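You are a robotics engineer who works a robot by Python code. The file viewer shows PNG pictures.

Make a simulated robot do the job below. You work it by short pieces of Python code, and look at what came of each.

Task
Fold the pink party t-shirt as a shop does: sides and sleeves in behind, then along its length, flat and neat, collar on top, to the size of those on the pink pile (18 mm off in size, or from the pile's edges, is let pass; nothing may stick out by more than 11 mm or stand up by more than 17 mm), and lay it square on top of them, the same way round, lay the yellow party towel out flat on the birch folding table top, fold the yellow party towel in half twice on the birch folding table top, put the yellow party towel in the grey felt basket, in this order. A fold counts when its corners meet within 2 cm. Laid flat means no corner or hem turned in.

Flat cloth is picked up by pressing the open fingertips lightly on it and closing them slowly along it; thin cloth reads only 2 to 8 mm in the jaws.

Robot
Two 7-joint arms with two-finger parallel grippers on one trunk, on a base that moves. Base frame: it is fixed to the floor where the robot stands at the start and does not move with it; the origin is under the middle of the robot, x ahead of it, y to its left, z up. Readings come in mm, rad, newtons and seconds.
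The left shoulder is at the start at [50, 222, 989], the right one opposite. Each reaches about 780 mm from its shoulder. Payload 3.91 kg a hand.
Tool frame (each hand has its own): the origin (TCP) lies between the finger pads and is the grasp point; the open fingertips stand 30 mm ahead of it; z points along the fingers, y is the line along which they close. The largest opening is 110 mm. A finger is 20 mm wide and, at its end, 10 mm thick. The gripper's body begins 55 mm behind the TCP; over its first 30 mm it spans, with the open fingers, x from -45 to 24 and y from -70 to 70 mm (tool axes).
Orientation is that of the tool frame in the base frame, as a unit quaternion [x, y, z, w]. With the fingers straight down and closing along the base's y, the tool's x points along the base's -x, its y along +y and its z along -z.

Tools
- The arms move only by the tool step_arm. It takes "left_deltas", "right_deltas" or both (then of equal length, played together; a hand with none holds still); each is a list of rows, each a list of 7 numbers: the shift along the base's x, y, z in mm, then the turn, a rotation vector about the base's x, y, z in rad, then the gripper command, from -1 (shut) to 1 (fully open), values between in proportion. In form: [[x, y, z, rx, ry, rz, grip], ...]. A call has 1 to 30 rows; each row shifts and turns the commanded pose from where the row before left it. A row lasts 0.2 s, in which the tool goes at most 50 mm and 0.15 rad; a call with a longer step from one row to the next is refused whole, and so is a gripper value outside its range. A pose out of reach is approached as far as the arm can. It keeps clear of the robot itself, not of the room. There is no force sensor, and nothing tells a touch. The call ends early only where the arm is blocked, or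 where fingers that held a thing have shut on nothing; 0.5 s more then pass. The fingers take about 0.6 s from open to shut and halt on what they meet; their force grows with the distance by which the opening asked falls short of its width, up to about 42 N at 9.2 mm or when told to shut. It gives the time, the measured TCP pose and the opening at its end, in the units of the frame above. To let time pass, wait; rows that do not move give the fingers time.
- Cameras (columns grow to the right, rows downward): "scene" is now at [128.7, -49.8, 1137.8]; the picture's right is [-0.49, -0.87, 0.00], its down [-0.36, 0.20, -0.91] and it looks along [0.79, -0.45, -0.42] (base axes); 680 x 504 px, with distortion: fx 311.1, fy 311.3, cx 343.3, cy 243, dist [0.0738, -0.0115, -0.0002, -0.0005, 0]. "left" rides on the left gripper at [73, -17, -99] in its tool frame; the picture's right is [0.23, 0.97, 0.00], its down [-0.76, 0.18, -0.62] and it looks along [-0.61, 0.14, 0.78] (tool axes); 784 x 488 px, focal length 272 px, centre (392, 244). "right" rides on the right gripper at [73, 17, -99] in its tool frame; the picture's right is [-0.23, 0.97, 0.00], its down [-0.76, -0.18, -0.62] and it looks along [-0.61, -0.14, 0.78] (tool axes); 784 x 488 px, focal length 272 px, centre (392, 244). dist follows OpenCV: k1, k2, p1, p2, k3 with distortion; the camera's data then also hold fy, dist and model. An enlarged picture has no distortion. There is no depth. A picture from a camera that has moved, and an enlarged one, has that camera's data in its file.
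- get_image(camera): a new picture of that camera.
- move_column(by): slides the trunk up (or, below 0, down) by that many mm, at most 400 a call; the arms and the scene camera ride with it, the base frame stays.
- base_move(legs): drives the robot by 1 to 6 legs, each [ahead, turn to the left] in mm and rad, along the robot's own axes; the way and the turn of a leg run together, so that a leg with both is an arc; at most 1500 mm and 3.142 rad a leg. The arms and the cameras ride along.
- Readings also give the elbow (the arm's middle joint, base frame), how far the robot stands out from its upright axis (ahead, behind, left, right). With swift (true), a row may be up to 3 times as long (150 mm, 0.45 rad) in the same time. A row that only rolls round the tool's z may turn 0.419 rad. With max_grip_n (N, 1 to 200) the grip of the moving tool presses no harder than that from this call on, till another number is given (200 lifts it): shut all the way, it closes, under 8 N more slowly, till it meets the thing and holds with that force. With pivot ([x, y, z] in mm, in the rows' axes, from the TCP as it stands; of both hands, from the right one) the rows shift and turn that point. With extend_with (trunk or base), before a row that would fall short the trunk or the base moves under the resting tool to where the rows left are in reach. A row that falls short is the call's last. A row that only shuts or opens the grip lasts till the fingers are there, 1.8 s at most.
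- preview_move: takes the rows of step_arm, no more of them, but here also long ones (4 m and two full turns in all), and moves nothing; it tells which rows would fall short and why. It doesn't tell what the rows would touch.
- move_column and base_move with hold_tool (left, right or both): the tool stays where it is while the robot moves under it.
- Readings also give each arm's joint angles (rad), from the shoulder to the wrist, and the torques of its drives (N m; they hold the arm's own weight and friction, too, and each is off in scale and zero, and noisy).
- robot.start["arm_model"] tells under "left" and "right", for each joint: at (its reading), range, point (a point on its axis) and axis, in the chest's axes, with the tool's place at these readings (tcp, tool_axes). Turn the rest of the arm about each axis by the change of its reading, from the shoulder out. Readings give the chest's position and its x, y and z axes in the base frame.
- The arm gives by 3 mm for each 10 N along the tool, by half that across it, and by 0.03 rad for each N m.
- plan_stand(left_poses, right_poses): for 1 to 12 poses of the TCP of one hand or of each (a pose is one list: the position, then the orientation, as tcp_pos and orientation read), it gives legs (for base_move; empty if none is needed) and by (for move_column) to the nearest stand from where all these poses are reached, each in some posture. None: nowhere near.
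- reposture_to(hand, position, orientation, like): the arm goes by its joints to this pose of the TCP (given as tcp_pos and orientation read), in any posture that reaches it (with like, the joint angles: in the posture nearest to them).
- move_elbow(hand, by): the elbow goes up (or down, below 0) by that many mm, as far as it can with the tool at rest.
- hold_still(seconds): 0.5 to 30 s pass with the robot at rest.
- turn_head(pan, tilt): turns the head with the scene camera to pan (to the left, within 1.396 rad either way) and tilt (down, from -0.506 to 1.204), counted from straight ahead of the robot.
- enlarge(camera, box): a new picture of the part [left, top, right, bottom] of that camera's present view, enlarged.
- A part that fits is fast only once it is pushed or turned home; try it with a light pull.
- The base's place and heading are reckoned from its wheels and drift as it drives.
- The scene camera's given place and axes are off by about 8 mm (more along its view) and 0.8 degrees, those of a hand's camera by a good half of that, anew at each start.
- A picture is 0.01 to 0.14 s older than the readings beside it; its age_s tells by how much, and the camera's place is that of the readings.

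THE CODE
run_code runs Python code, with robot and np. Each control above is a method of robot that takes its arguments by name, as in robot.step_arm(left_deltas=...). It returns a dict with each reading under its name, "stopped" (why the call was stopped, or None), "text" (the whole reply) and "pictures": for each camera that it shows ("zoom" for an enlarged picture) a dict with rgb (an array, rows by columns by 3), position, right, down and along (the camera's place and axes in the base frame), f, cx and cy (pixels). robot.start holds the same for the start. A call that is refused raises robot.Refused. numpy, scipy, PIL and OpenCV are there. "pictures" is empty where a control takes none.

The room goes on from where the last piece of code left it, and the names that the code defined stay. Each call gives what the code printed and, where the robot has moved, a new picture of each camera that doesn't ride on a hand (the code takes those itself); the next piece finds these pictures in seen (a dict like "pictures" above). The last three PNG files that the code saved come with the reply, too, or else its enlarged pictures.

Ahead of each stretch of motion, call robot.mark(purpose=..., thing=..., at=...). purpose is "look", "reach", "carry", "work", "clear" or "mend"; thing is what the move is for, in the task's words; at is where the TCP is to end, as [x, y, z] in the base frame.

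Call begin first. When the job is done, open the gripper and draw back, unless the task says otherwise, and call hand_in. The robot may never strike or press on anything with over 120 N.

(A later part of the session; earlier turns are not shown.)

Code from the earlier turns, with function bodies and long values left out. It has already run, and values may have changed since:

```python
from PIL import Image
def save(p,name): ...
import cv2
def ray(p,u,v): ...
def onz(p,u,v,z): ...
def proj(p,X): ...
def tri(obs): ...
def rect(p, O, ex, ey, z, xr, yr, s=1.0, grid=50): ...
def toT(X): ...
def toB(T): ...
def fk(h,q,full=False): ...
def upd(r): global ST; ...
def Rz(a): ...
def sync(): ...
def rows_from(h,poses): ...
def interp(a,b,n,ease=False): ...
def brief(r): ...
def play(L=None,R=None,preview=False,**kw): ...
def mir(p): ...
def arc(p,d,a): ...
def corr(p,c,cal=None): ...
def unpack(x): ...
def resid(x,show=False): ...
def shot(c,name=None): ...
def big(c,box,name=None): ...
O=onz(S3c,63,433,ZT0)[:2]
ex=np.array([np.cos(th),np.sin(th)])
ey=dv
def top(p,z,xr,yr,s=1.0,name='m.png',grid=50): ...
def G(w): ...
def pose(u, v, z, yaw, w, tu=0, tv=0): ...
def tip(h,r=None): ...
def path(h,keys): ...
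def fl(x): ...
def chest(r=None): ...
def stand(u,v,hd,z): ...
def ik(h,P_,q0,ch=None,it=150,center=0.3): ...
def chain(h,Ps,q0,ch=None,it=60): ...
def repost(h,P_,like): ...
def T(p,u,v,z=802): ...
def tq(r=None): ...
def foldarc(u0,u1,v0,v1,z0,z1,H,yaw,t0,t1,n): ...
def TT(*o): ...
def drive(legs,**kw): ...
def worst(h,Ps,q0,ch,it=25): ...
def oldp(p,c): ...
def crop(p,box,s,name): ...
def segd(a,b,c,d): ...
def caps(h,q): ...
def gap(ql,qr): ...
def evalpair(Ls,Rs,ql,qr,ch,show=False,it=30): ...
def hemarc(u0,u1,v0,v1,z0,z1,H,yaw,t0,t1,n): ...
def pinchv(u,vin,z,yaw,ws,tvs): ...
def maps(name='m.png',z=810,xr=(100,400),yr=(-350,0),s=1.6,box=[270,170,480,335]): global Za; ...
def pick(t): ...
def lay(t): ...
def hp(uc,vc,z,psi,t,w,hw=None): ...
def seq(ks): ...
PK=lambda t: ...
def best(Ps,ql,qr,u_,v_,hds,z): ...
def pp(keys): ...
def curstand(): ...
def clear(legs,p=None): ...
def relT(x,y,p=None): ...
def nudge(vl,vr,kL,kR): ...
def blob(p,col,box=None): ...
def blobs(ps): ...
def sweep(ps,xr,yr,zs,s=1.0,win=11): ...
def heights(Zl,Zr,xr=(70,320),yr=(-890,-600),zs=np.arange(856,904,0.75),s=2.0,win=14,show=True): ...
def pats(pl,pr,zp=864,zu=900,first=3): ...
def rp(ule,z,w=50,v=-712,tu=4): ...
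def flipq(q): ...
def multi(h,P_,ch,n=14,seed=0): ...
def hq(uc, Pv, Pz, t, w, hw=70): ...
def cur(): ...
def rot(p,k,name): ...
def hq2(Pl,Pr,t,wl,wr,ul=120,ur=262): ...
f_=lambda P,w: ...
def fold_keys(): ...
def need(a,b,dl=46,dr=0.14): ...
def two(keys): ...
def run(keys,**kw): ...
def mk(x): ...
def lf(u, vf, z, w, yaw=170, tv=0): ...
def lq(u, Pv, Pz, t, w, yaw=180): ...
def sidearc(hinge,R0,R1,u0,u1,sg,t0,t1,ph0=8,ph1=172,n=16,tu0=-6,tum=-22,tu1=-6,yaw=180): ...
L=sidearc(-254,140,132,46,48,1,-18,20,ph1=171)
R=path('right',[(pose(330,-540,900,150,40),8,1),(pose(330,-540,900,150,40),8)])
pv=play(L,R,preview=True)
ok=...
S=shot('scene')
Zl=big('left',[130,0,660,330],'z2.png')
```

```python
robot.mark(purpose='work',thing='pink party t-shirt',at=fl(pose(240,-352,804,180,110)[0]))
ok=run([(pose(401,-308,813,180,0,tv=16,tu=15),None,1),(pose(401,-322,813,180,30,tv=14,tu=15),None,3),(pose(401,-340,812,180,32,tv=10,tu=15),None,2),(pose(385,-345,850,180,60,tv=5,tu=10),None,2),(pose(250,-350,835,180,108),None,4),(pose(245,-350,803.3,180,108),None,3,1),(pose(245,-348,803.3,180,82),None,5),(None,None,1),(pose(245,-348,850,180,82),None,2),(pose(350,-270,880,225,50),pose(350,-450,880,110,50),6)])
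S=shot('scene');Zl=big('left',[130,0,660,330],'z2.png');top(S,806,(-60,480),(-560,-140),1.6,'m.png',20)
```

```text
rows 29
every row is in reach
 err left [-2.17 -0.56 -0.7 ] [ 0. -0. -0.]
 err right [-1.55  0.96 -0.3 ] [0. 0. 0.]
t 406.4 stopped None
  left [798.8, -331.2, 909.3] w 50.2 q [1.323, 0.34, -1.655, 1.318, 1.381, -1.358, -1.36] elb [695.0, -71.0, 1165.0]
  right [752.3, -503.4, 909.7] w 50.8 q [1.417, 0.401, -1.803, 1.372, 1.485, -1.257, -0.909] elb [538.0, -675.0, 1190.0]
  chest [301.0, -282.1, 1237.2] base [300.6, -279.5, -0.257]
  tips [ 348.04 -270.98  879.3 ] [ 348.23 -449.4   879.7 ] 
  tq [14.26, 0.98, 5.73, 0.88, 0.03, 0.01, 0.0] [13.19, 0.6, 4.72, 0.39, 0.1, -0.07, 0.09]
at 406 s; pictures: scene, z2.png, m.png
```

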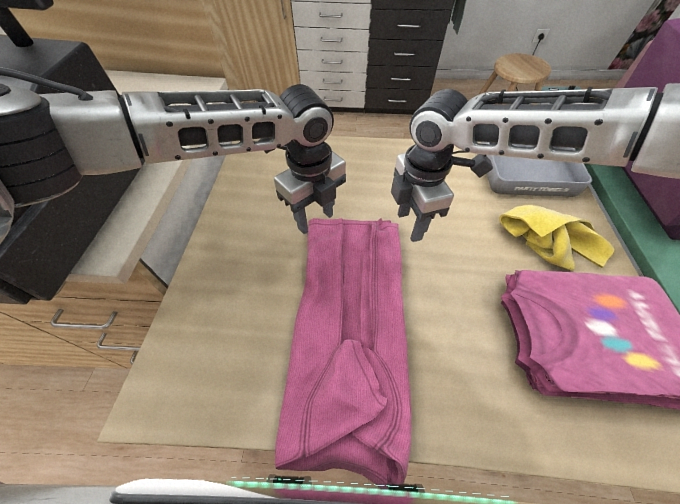

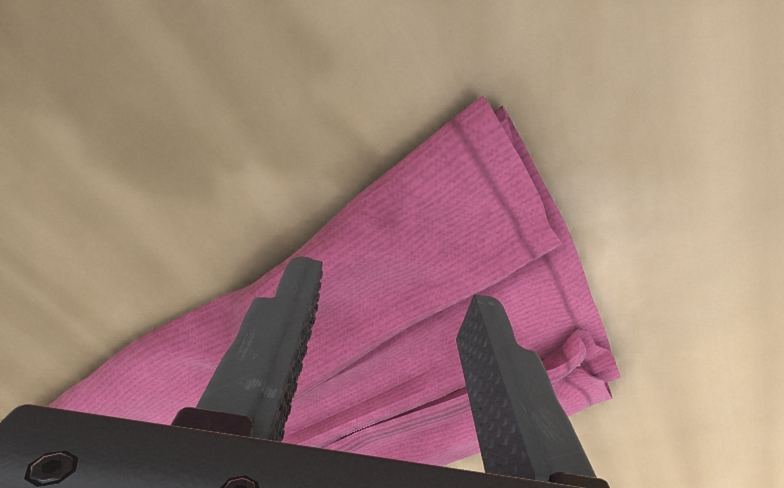

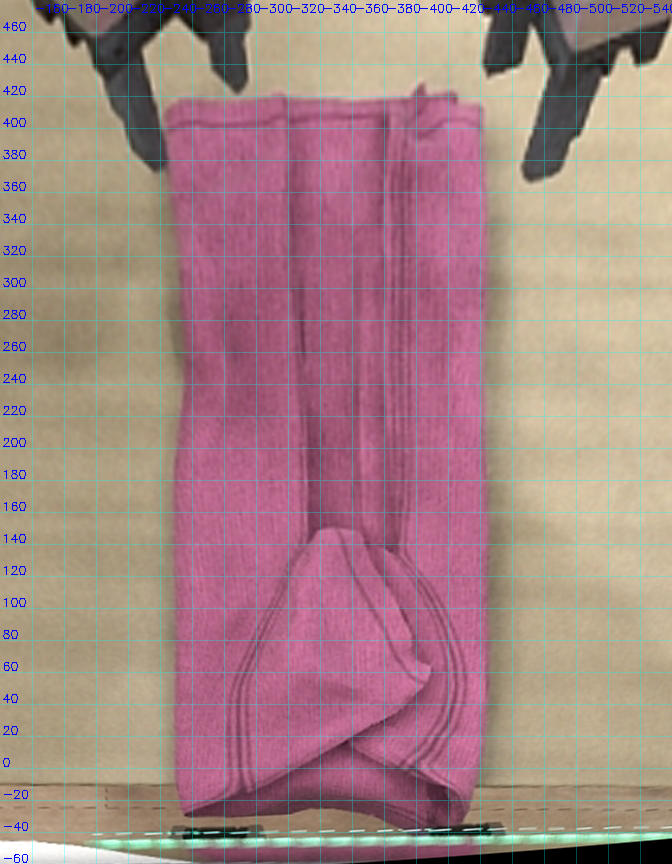

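```python
robot.mark(purpose='reach',thing='pink party t-shirt',at=fl(pose(409,-268,801,270,34)[0]))
r=upd(robot.move_column(by=-100,hold_tool='both'));sync();brief(r)
ok=run([(pose(409,-268,832,270,36,tu=-5,tv=-3),pose(409,-422,832,90,36,tu=-5,tv=3),6,1)])
Zl=big('left',[250,60,560,290],'z1.png');Zr=big('right',[230,60,540,290],'z2.png')
Image.fromarray(np.hstack([rect(Zl,O,ex,ey,804,(360,450),(-330,-220),6,10),rect(Zr,O,ex,ey,804,(360,450),(-470,-360),6,10)])).save('m.png')
```

```text
t 408.4 stopped None
  left [799.0, -331.0, 910.0] w 50.2 q [1.48, 0.384, -1.567, 1.426, 1.491, -1.532, -1.325] elb [702.0, -60.0, 1114.0]
  right [752.2, -503.4, 910.3] w 50.8 q [1.59, 0.452, -1.726, 1.478, 1.602, -1.424, -0.888] elb [533.0, -688.0, 1141.0]
  chest [301.0, -282.1, 1139.0] base [300.6, -279.5, -0.257]
rows 8
every row is in reach
 err left [-0.27  0.13 -0.64] [-0. -0.  0.]
 err right [-0.33 -0.02 -0.84] [-0.    0.   -0.01]
t 410.5 stopped None
  left [861.1, -343.2, 861.2] w 36.2 q [1.379, 0.187, -1.513, 0.874, 1.506, -1.501, -0.899] elb [696.0, -118.0, 1083.0]
  right [819.9, -495.0, 861.0] w 36.8 q [1.452, 0.176, -1.688, 0.878, 1.665, -1.426, -0.86] elb [570.0, -615.0, 1102.0]
  chest [301.1, -282.3, 1139.0] base [300.6, -279.5, -0.257]
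  tips [ 408.75 -267.96  831.35] [ 408.67 -422.18  831.15] 
  tq [15.29, -0.12, 5.09, 0.19, 0.28, -0.14, -0.08] [15.61, 0.65, 4.1, 0.03, 0.1, -0.09, 0.13]
at 410 s; pictures: scene, z1.png, z2.png, m.png
```

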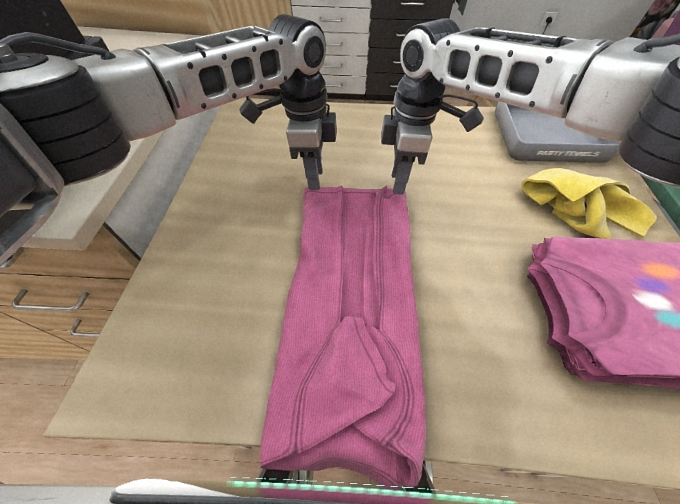

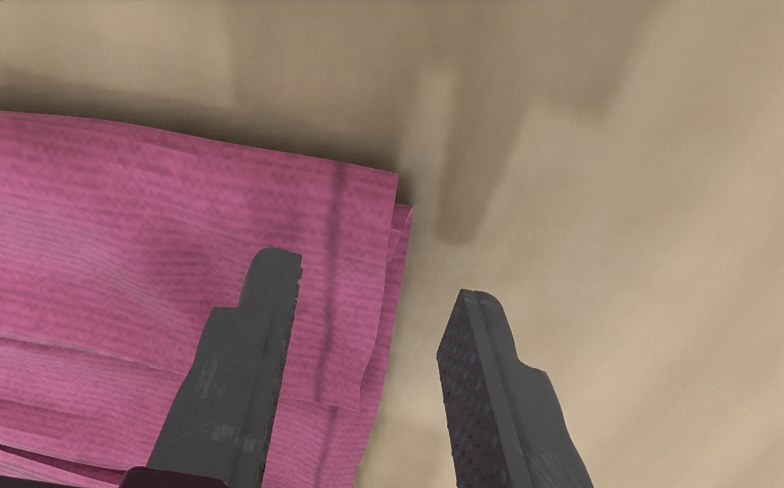

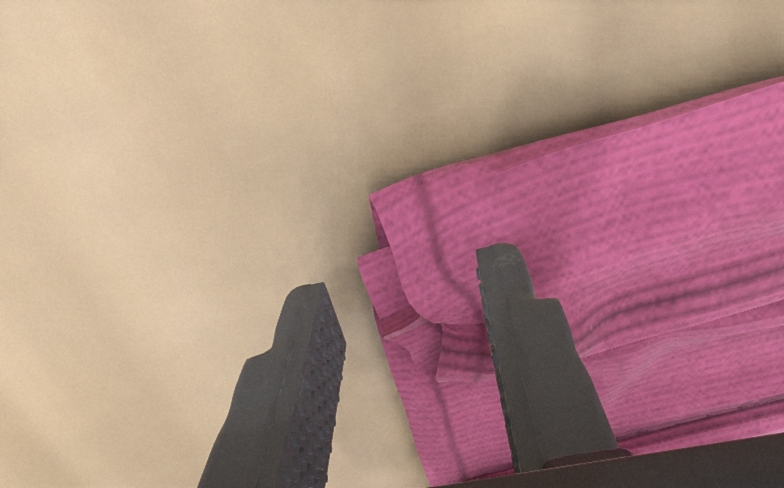

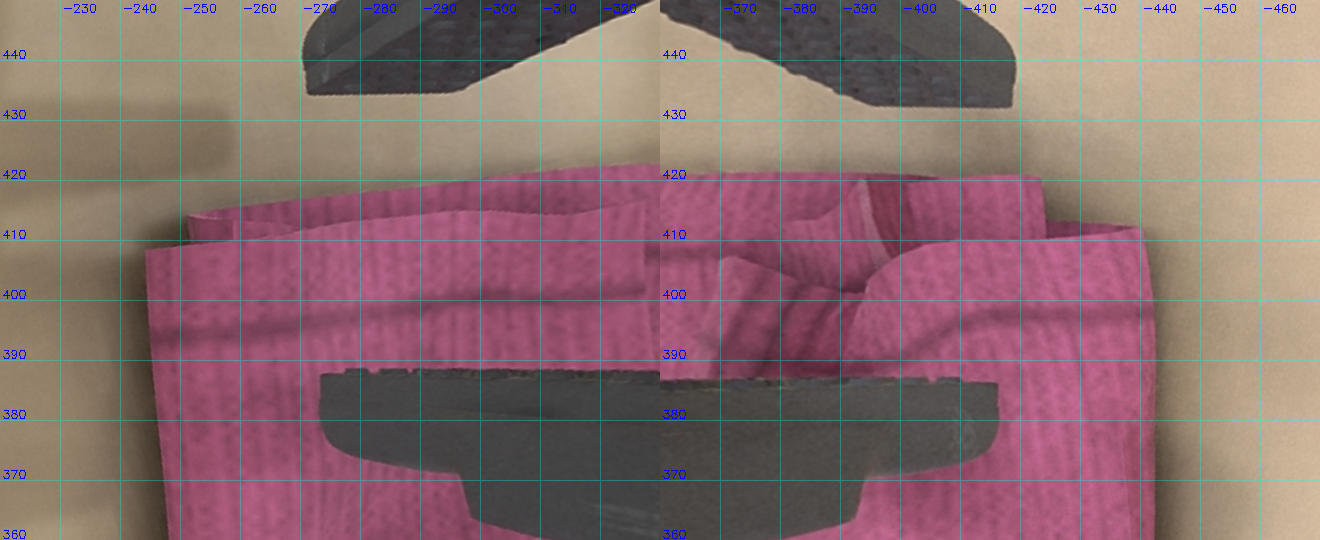

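```python
ok=run([(pose(406,-270,800.8,270,38,tu=-6,tv=-1),pose(407,-417,800.8,90,38,tu=-6,tv=1),3,1),(pose(390,-270,800.3,270,0,tu=-12,tv=-1),pose(391,-417,800.3,90,0,tu=-12,tv=1),8),(None,None,2),(pose(389,-270,830,270,0,tu=-12,tv=-3),pose(390,-417,830,90,0,tu=-12,tv=3),2)])
Zl=big('left',[250,60,560,290],'z1.png');Zr=big('right',[230,60,540,290],'z2.png');Zs=big('scene',[270,140,440,260],'z3.png')
```

```text
rows 15
every row is in reach
 err left [-0.24 -0.82 -0.2 ] [ 0. -0. -0.]
 err right [-0.6  -1.08 -0.3 ] [-0. -0.  0.]
t 414.0 stopped None
  left [844.8, -341.8, 859.1] w 3.2 q [1.379, 0.145, -1.527, 0.796, 1.587, -1.588, -0.935] elb [694.0, -130.0, 1083.0]
  right [806.1, -487.2, 859.0] w 3.2 q [1.44, 0.133, -1.681, 0.792, 1.738, -1.52, -0.913] elb [574.0, -603.0, 1097.0]
  chest [301.0, -282.2, 1138.2] base [300.6, -279.5, -0.257]
  tips [ 389.03 -270.72  829.78] [ 389.73 -418.25  829.69] 
  tq [15.78, -0.07, 4.71, 0.26, 0.25, -0.24, -0.04] [14.9, -0.86, 3.9, -0.35, 0.3, -0.34, 0.11]
at 414 s; pictures: scene, z1.png, z2.png, z3.png
```

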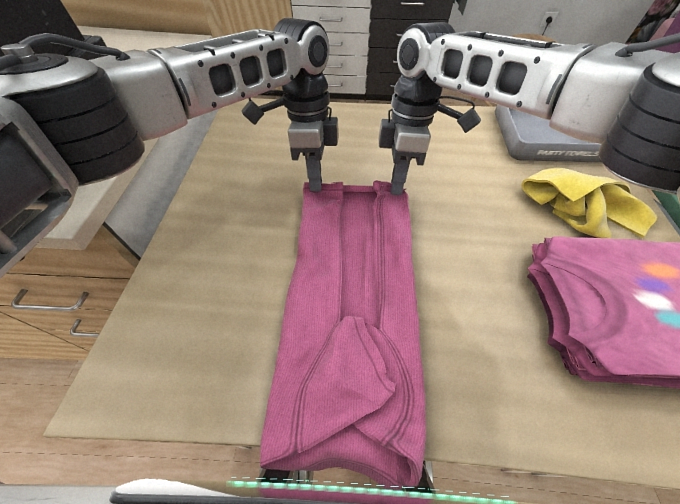

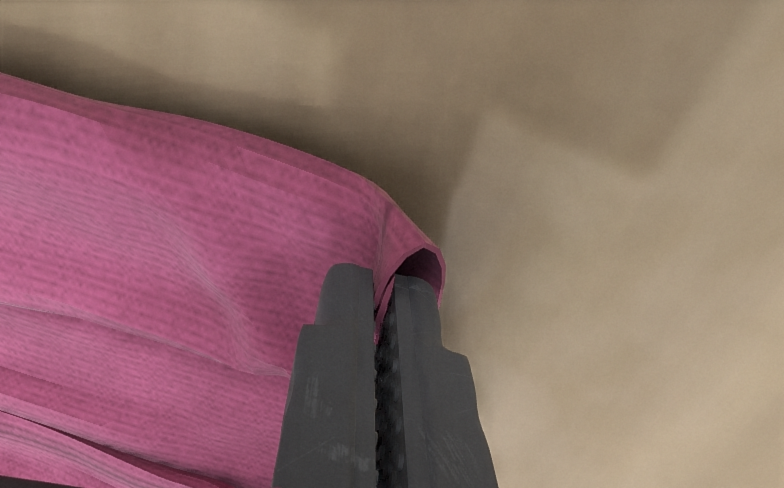

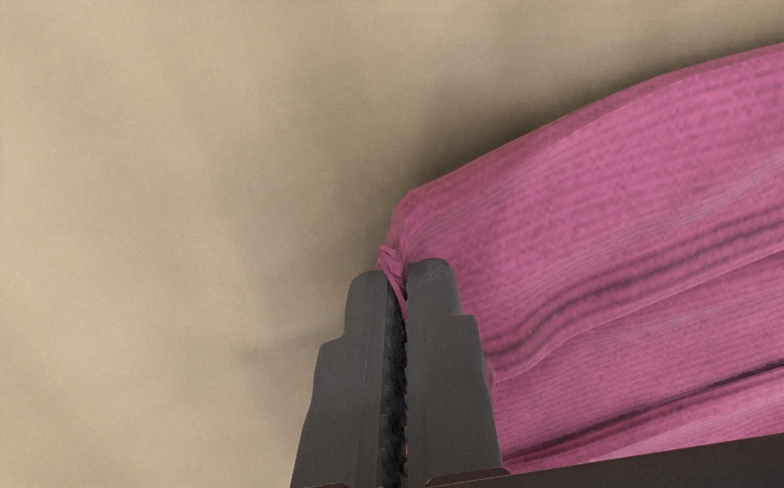

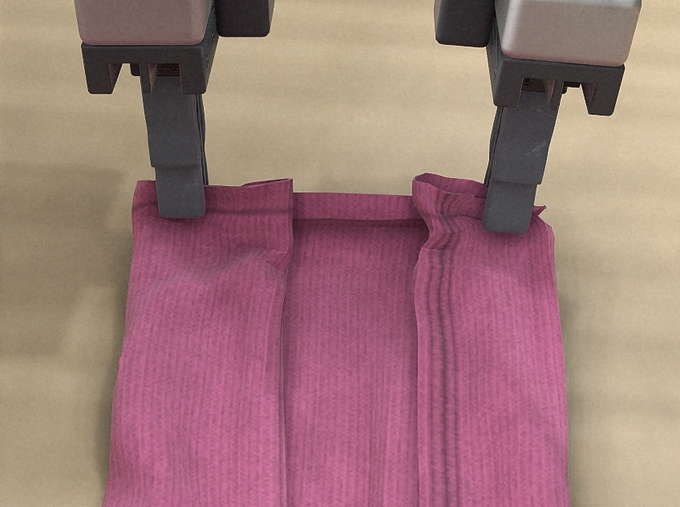

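```python
robot.mark(purpose='work',thing='pink party t-shirt',at=fl(toB([-22,-270,835])))
def lenarc(p0,p1,t0,t1,n,R0=204,R1=198,uh=184,vc=-344):
    Ls=[];Rs=[]
    for i in range(1,n+1):
        s=i/n;s=0.6*s+0.4*(3*s*s-2*s**3);ph=np.radians(p0+(p1-p0)*s);R_=R0+(R1-R0)*s
        a,b_=hp(uh+R_*np.cos(ph),vc,803+R_*np.sin(ph),-90,t0+(t1-t0)*s,0,73.5);Ls.append(a);Rs.append(b_)
    return Ls,Rs
L,R=lenarc(8,88,-12,14,10,205,199)
pv=play(L,R,preview=True)
if 'every row' in pv['text']:
    play(L,R)
    r=drive([[-255,0]],hold_tool='both');tq()
    Lp=shot('left','l.png');Rp=shot('right','r.png');Zs=big('scene',[250,200,450,370],'z3.png')
```

```text
every row is in reach
 err left [-0.49  0.07 -0.13] [-0.01  0.    0.  ]
 err right [-0.26 -1.21 -0.23] [0. 0. 0.]
t 416.5 stopped None
  left [640.7, -284.5, 1030.7] w 3.2 q [1.681, 0.656, -1.361, 2.311, 1.569, -1.627, 0.066] elb [685.0, 20.0, 1168.0]
  right [600.8, -433.7, 1030.6] w 3.2 q [1.861, 0.625, -1.539, 2.293, 1.627, -1.487, 0.112] elb [489.0, -723.0, 1210.0]
  chest [301.3, -282.3, 1136.9] base [300.6, -279.5, -0.257]
t 422.1 stopped None
  left [641.8, -288.5, 1030.2] w 3.2 q [1.656, 0.344, -1.443, 1.189, 1.475, -1.499, -0.747] elb [458.0, -12.0, 1163.0]
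  right [601.8, -437.0, 1030.4] w 3.2 q [1.737, 0.314, -1.585, 1.171, 1.581, -1.428, -0.7] elb [305.0, -590.0, 1183.0]
  chest [56.2, -219.7, 1135.5] base [54.3, -220.3, -0.258]
  stand [-399.52 -358.99    0.  ] 0.3945730170873819
  tips [ 192.71 -274.23 1001.3 ] [ 192.93 -421.69 1001.47] 
  tq [15.44, 1.09, 5.9, 0.09, -0.03, 0.23, 0.02] [15.32, -0.14, 5.54, -0.31, -0.02, 0.08, 0.15]
at 423 s; pictures: scene, l.png, r.png, z3.png
```

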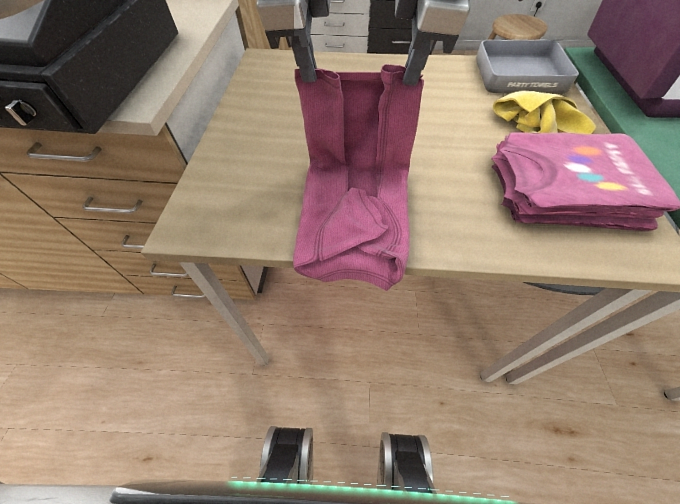

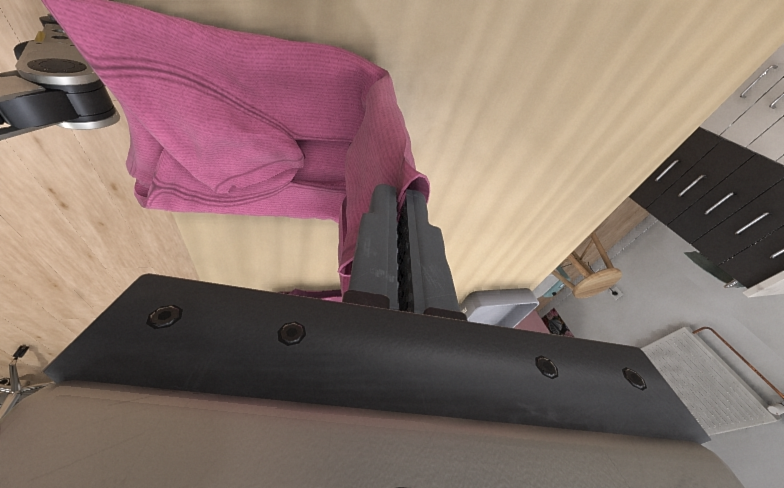

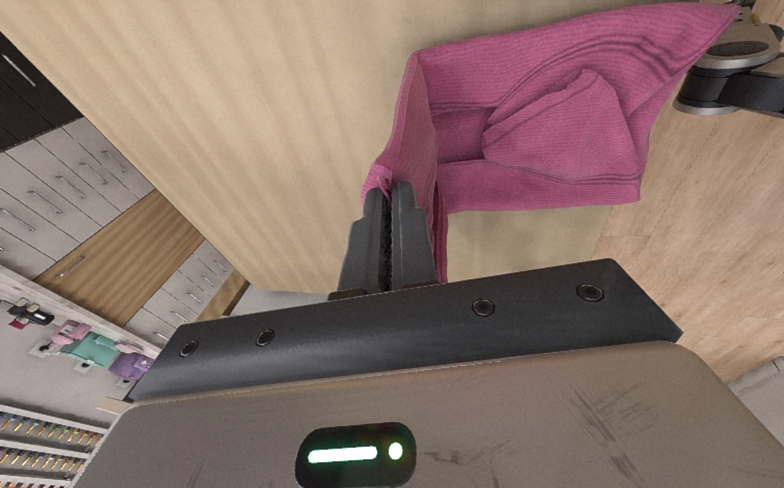

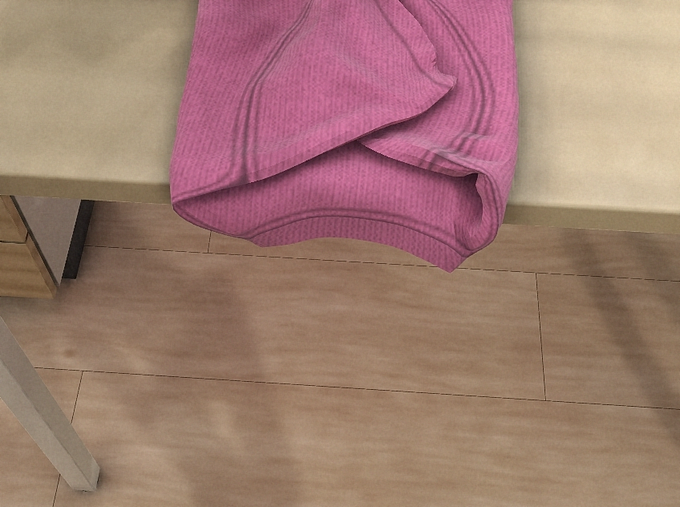

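```python
Zl=big('left',[20,0,300,230],'z1.png');Zr=big('right',[540,0,784,220],'z2.png');Zs=big('scene',[285,235,420,305],'z3.png')
S=shot('scene');top(S,806,(-80,260),(-560,-140),2,'m.png',20)
```

```text
at 423 s; pictures: z2.png, z3.png, m.png
```

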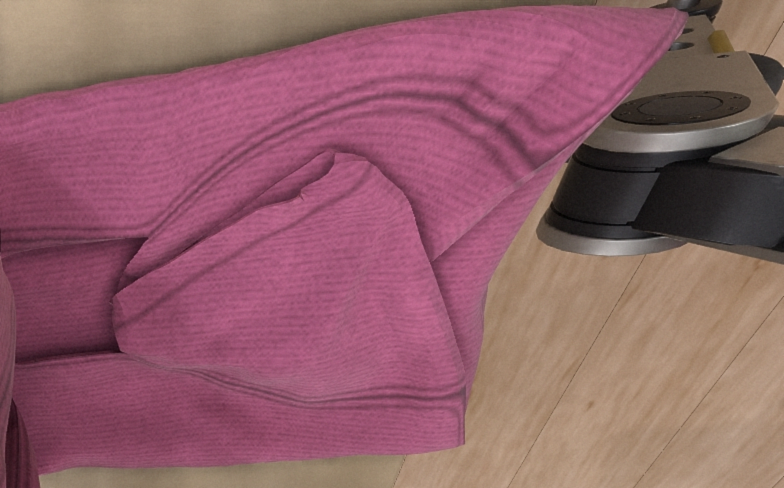

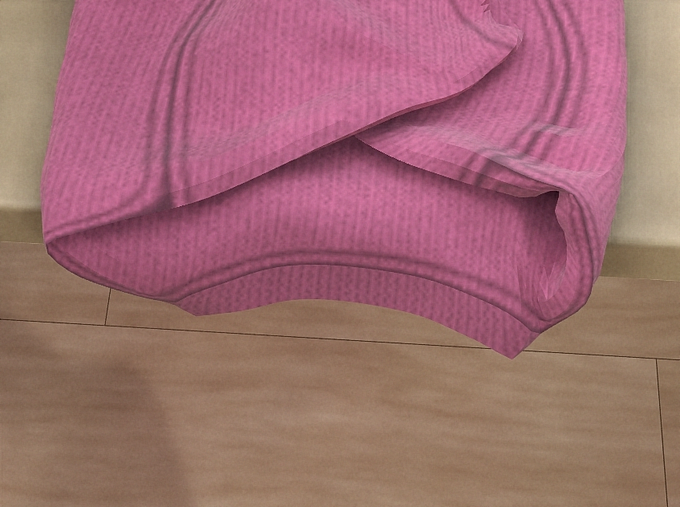

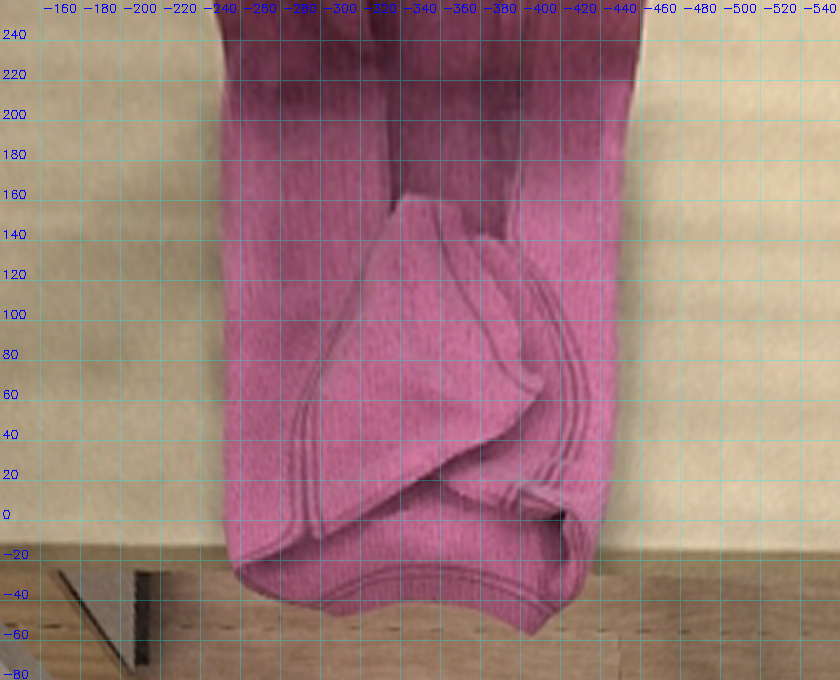

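```python
print('left corner',TT((Zs,47,246),(Zr,463,444)))
print('left armhole top',TT((Zs,172,208),(Zr,466,398)))
print('sleeve cross',TT((Zs,355,135),(Zr,432,260)))
print('right armhole top',TT((Zs,470,188),(Zr,530,175)),TT((Zs,470,188),(Lp,150,184)))
print('right corner',TT((Zs,590,290),(Zr,686,14)),TT((Zs,590,290),(Lp,136,202)))
print('right neck',TT((Zs,513,358),(Lp,127,172)),'right top',TT((Zs,556,192),(Lp,149,203)))
print('sleeve tip',TT((Zs,522,38),(Zr,333,152)))
print('edge',T(Zs,20,210,800.4),T(Zs,650,247,800.4))
Image.fromarray(Zl['rgb']).save('z1.png')
```

```text
left corner (array([ -27.1, -257.6,  807.3]), [1.0, 1.0])
left armhole top (array([ -14.9, -295.5,  816.4]), [3.1, 3.1])
sleeve cross (array([  17.8, -357.7,  810.1]), [2.6, 2.6])
right armhole top (array([  -2.9, -392.3,  815.8]), [1.0, 1.0]) (array([  -5.3, -395.5,  822.5]), [3.6, 3.6])
right corner (array([ -32.5, -431.1,  805.3]), [0.6, 0.6]) (array([ -33.4, -432.9,  808.8]), [2.1, 2.1])
right neck (array([ -44. , -412.2,  780.8]), [2.5, 2.5]) right top (array([ -10.6, -419.5,  827.8]), [0.9, 0.9])
sleeve tip (array([  63.5, -411.3,  811.3]), [1.0, 1.0])
edge [ -10.57 -246.11  800.4 ] [ -12.83 -452.91  800.4 ]
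at 423 s; pictures: z1.png
```

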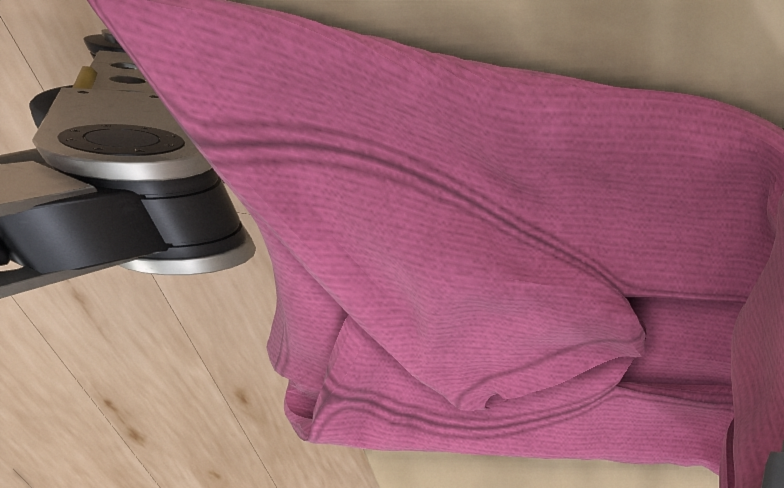

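```python
L,R=lenarc(88,173,14,42,11,199,200,uh=185,vc=-348)
pv=play(L,R,preview=True)
if 'every row' in pv['text']:
    play(L,R);tq()
    S=shot('scene');Zl=big('left',[230,20,640,300],'z1.png');Zr=big('right',[150,20,560,300],'z2.png');top(S,815,(-80,260),(-560,-140),2,'m.png',20)
```

```text
every row is in reach
 err left [ 0.39 -0.34  0.15] [-0.  0.  0.]
 err right [ 0.31 -0.31 -0.25] [ 0.  0. -0.]
t 425.7 stopped None
  left [430.9, -231.9, 849.7] w 3.2 q [1.243, 0.635, -1.895, 2.339, 0.272, -1.487, 0.279] elb [430.0, 79.0, 1049.0]
  right [390.7, -379.8, 849.3] w 3.2 q [1.407, 0.51, -2.049, 2.314, 0.344, -1.478, 0.461] elb [270.0, -640.0, 1083.0]
  chest [56.3, -219.8, 1135.3] base [54.3, -220.3, -0.258]
  tips [ -13.06 -274.79  827.53] [ -13.16 -421.66  827.11] 
  tq [9.75, 1.72, 5.08, 2.21, -0.47, -0.08, -0.06] [9.78, 0.26, 3.8, 1.63, -0.47, -0.29, 0.05]
at 426 s; pictures: scene, z1.png, z2.png, m.png
```

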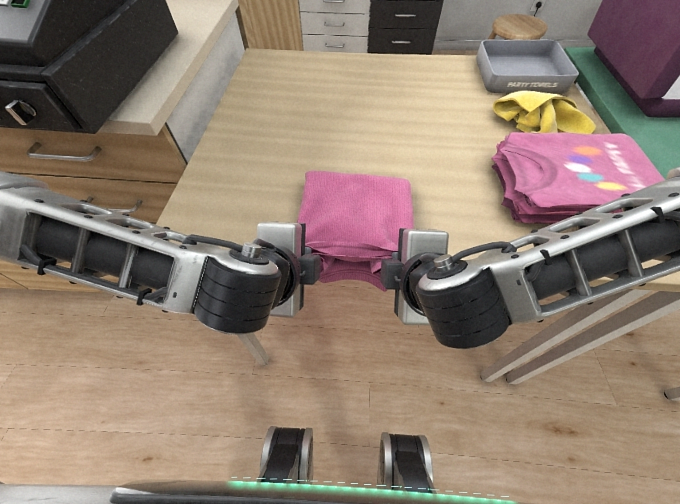

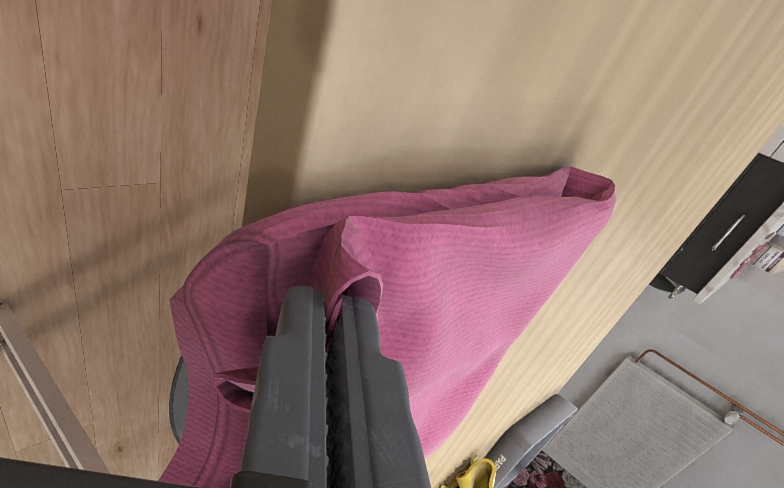

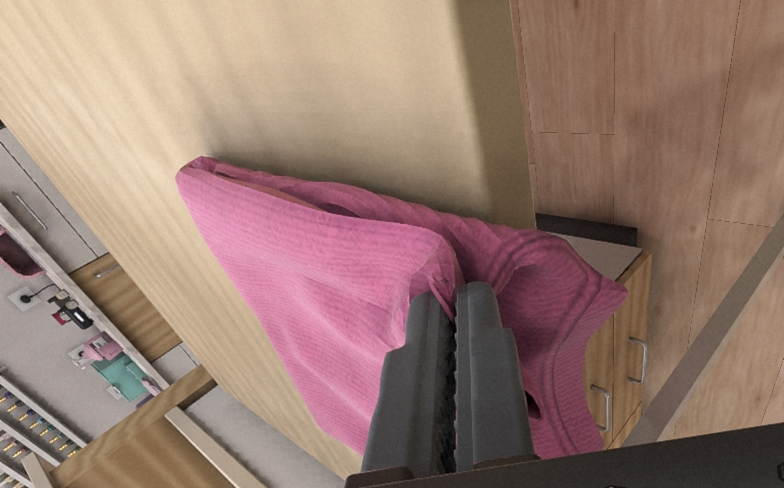

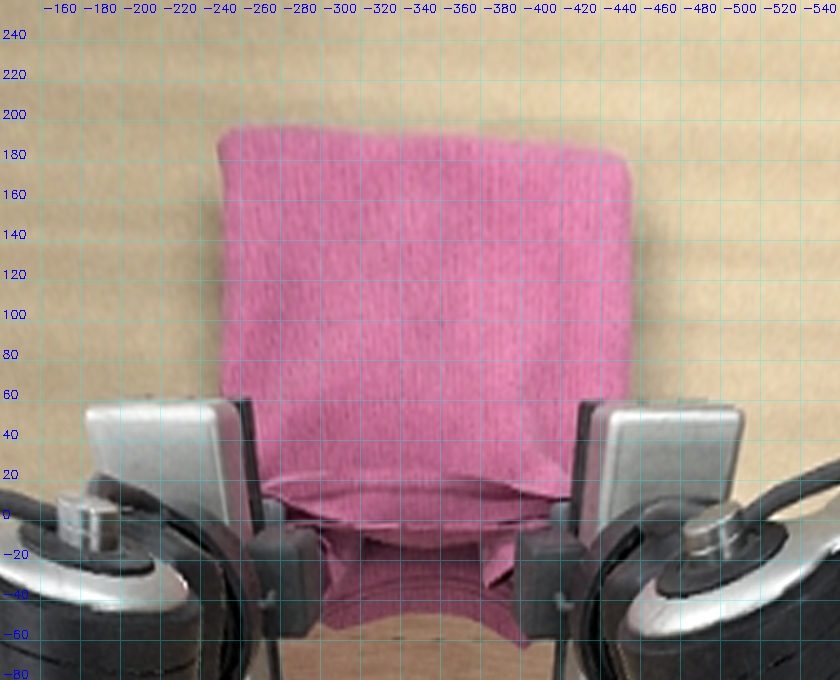

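```python
Zs=big('scene',[285,160,430,300],'z3.png')
```

```text
at 426 s; pictures: z3.png
```

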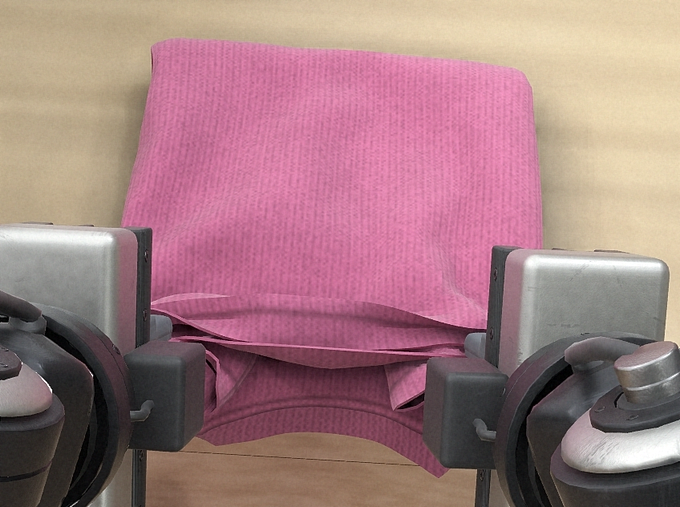

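```python
print('fold left',TT((Zs,153,45),(Zl,612,186)),'fold right',TT((Zs,528,76),(Zr,177,176)))
print('neck right',TT((Zs,438,478),(Zr,627,290)),'neck left',TT((Zs,217,444),(Zl,170,300)))
print('left side',[np.round(T(Zs,123,220,z)) for z in(806,815,822)],'right side',[np.round(T(Zs,541,220,z)) for z in(806,815,822)])
```

```text
fold left (array([ 181.1, -251.4,  823.5]), [1.0, 1.0]) fold right (array([ 165.8, -451.8,  824.6]), [1.1, 1.1])
neck right (array([ -45.3, -406.6,  776.7]), [0.8, 0.8]) neck left (array([ -28.5, -303.7,  765.6]), [0.2, 0.2])
left side [array([  72., -249.,  806.]), array([  65., -251.,  815.]), array([  59., -253.,  822.])] right side [array([  84., -457.,  806.]), array([  77., -455.,  815.]), array([  71., -453.,  822.])]
at 426 s; pictures: none, as the robot has not moved
```

```python
def eq(Pu,Pz,t,w,vc=-349,hw=82):
    # two-hand pose at the table edge from the lower finger's inner tip edge
    a=np.radians(t);return hp(Pu+w/2*np.cos(a),vc,Pz+w/2*np.sin(a),-90,t,w,hw)
robot.mark(purpose='clear',thing='pink party t-shirt',at=fl(eq(-80,790,70,80)[0][0]))
ok=run([(*eq(-15,827,42,32,-348,73.5),3),(*eq(-45,826,40,34,-348,73.5),3),(*eq(-72,820,42,50,-348,78),2),(*eq(-66,765,70,90),5)])
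S=shot('scene');Zl=big('left',[230,20,640,300],'z1.png');Zr=big('right',[150,20,560,300],'z2.png');Zs=big('scene',[285,160,430,300],'z3.png')
```

```text
rows 13
every row is in reach
 err left [ 0.42  0.8  -0.29] [ 0.  0. -0.]
 err right [ 0.7  -0.57 -0.09] [ 0. -0. -0.]
t 428.9 stopped None
  left [389.3, -211.7, 817.2] w 90.2 q [0.899, 0.574, -2.147, 2.243, -0.648, -1.765, 0.361] elb [388.0, 75.0, 965.0]
  right [345.0, -377.4, 817.4] w 89.5 q [1.047, 0.407, -2.295, 2.22, -0.49, -1.904, 0.518] elb [249.0, -608.0, 984.0]
  chest [56.3, -219.7, 1135.0] base [54.3, -220.3, -0.258]
  tips [ -50.44 -266.11  806.93] [ -49.78 -431.4   807.2 ] 
  tq [7.39, 1.62, 3.5, 4.13, -0.61, -0.25, -0.04] [7.0, -0.81, 2.7, 3.46, -0.49, -0.53, 0.1]
at 429 s; pictures: scene, z1.png, z2.png, z3.png
```

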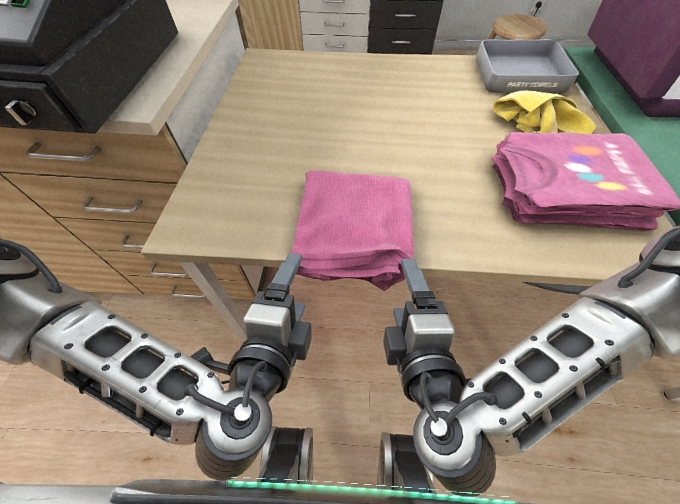

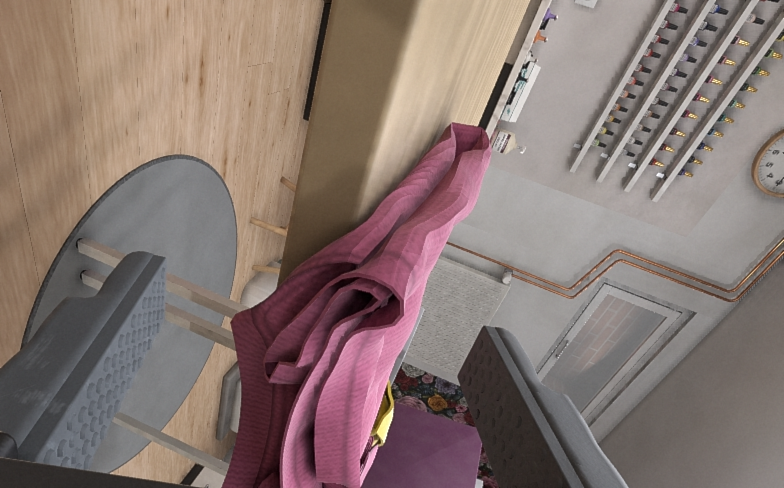

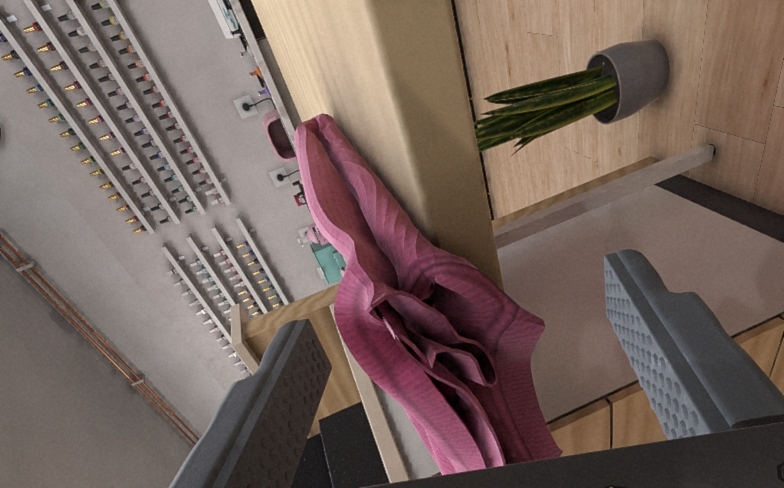

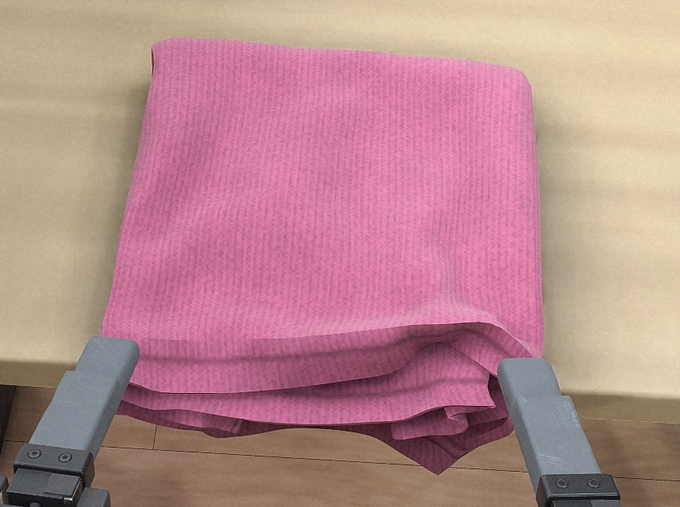

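```python
def onv(p,px,py,v0):
    a=T(p,px,py,700.);b=T(p,px,py,900.);s=(v0-a[1])/(b[1]-a[1]);return np.round(a+s*(b-a),1)
def side(p,v0,name,s=5):
    us=np.arange(-80,40,1/s);zs_=np.arange(870,750,-1/s);U,Z_=np.meshgrid(us,zs_)
    W=np.array([O[0],O[1],0])+U[...,None]*np.array([ex[0],ex[1],0])+v0*np.array([ey[0],ey[1],0]);W[...,2]=Z_
    uv=proj(p,W.reshape(-1,3)).reshape(U.shape+(2,)).astype(np.float32);im=cv2.remap(p['rgb'],uv[...,0],uv[...,1],cv2.INTER_CUBIC).copy()
    for u_ in range(-80,40,10): cv2.line(im,((u_+80)*s,0),((u_+80)*s,im.shape[0]),(0,200,200),1);cv2.putText(im,str(u_),((u_+80)*s+2,12),0,.4,(0,0,255),1)
    for z_ in range(760,870,10): cv2.line(im,(0,(870-z_)*s),(im.shape[1],(870-z_)*s),(0,200,200),1);cv2.putText(im,str(z_),(2,(870-z_)*s-2),0,.4,(0,0,255),1)
    return im
Image.fromarray(np.hstack([side(Zl,-258,''),side(Zr,-442,'')])).save('m.png')
print('left neck',TT((Zl,233,318),(Zr,562,452),(Zs,217,438)),'right neck',TT((Zr,544,321),(Zs,438,474)))
print('right hem top',TT((Zr,337,305),(Zs,480,312)),'right flap tip',TT((Zr,497,383),(Zs,392,440)))
```

```text
left neck (array([ -23.7, -301.8,  764.5]), [1.8, 0.4, 1.9]) right neck (array([ -42.1, -407.3,  773.6]), [0.7, 0.7])
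right hem top (array([   2.7, -419.8,  840.4]), [1.4, 1.4]) right flap tip (array([ -38. , -384.4,  795.4]), [0.4, 0.4])
at 429 s; pictures: m.png
```

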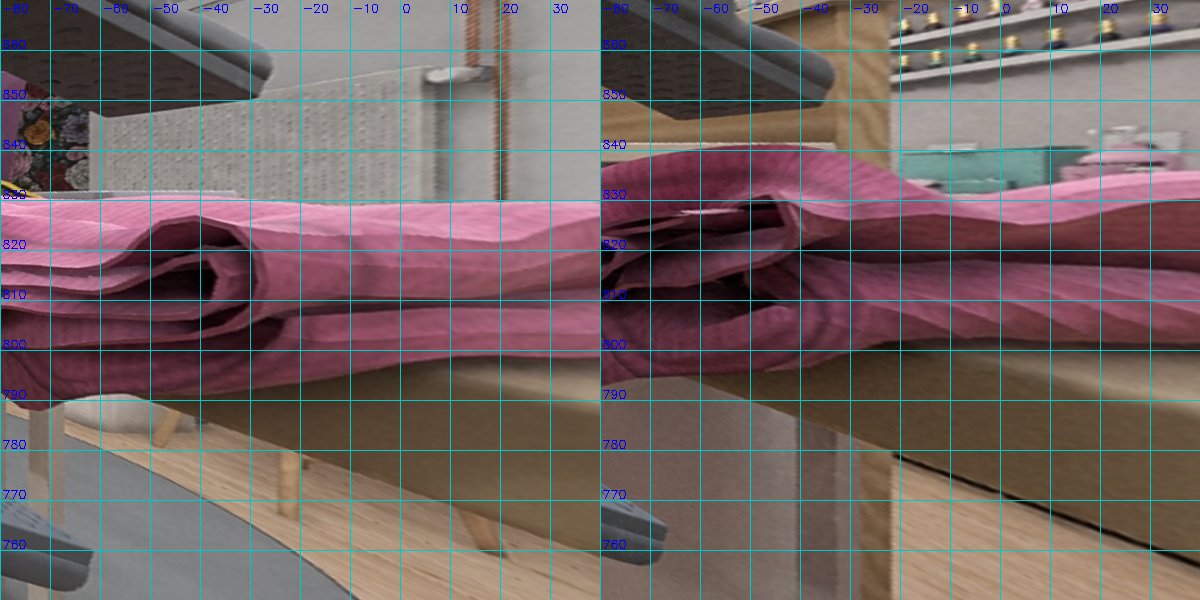

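```python
robot.mark(purpose='reach',thing='pink party t-shirt',at=fl(eq(-17,803,70,0)[0][0]))
def eq2(Pl,Pr,t,wl,wr,vl=-268,vr=-432,tr=None): return eq(*Pl,t,wl,vl-82)[0],eq(*Pr,tr or t,wr,vr+82)[1]
ok=run([(*eq2((-17,767),(-18,767),70,90,90),3),(*eq2((-17,798),(-18,798),70,60,64),3),(*eq2((-17,805),(-18,805),70,0,0),6),(None,None,2),(*eq2((-42,812),(-42,812),68,0,0),4,1)])
S=shot('scene');Zl=big('left',[230,20,640,300],'z1.png');Zr=big('right',[150,20,560,300],'z2.png');Zs=big('scene',[275,160,440,310],'z3.png')
```

```text
rows 18
every row is in reach
 err left [0.51 0.02 0.32] [ 0. -0.  0.]
 err right [ 0.59 -0.35 -0.08] [ 0. -0. -0.]
t 433.0 stopped None
  left [397.8, -215.8, 823.5] w 6.2 q [0.866, 0.614, -2.046, 2.265, -0.611, -1.702, 0.295] elb [382.0, 86.0, 964.0]
  right [353.3, -380.5, 823.1] w 6.2 q [0.885, 0.548, -2.063, 2.244, -0.574, -1.759, 0.319] elb [204.0, -633.0, 961.0]
  chest [56.4, -219.7, 1134.9] base [54.3, -220.3, -0.258]
  tips [ -41.48 -267.82  812.38] [ -41.33 -432.25  811.94] 
  tq [6.5, 1.37, 3.42, 3.58, -0.77, -0.38, -0.08] [6.24, 0.49, 2.85, 3.44, -0.64, -0.44, 0.05]
at 433 s; pictures: scene, z1.png, z2.png, z3.png
```

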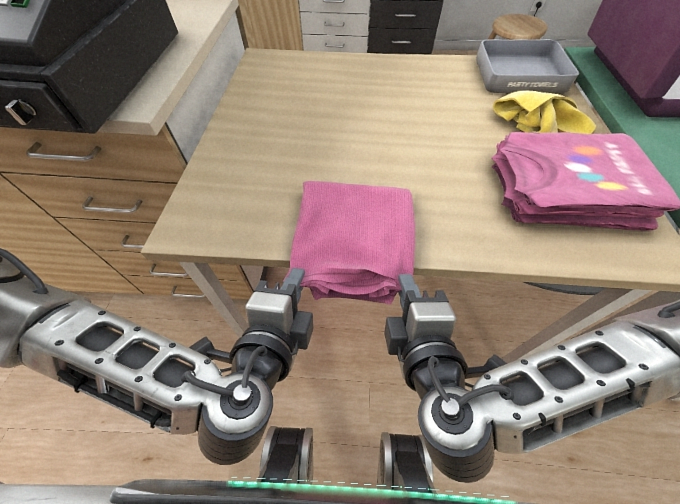

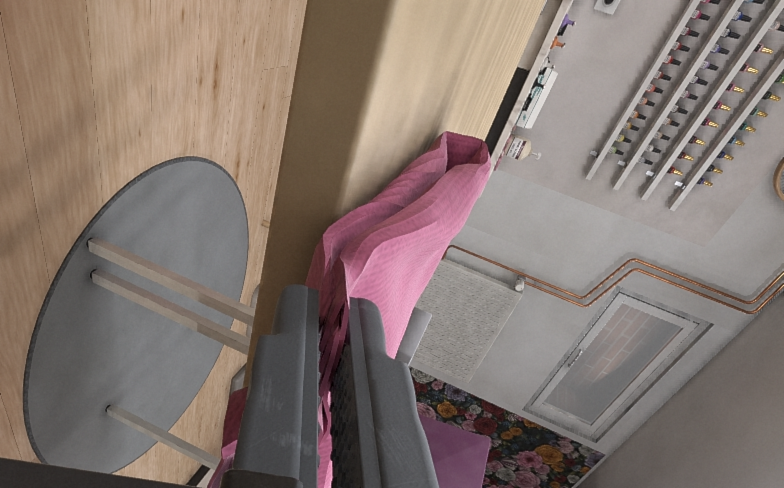

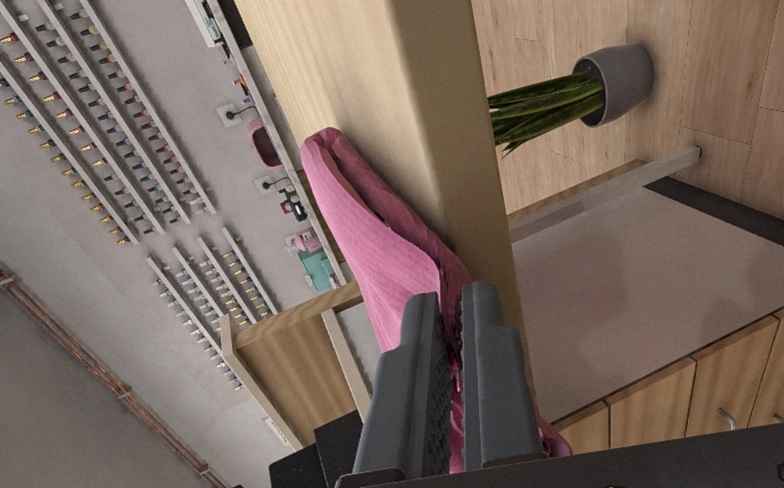

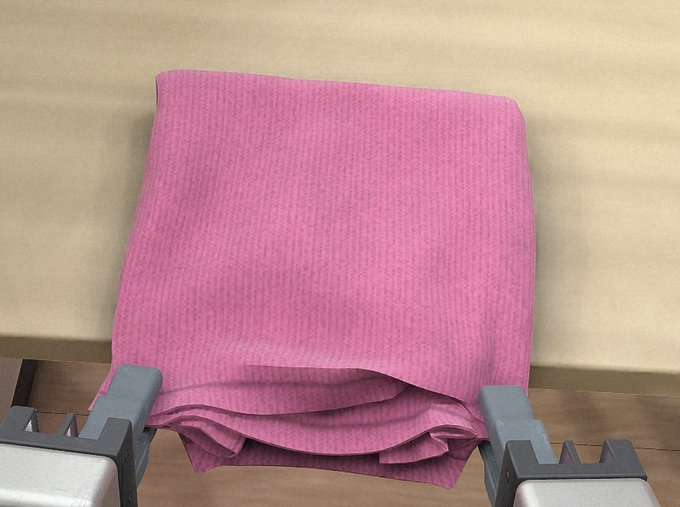

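```python
Za=big('scene',[283,255,343,305],'z1.png');Zb=big('scene',[360,258,420,308],'z2.png');Zl=big('left',[365,130,470,260]);Zr=big('right',[325,130,430,260])
Image.fromarray(np.hstack([Zl['rgb'][:,150:634],Zr['rgb'][:,150:634]])).save('z3.png')
```

```text
at 433 s; pictures: z1.png, z2.png, z3.png
```

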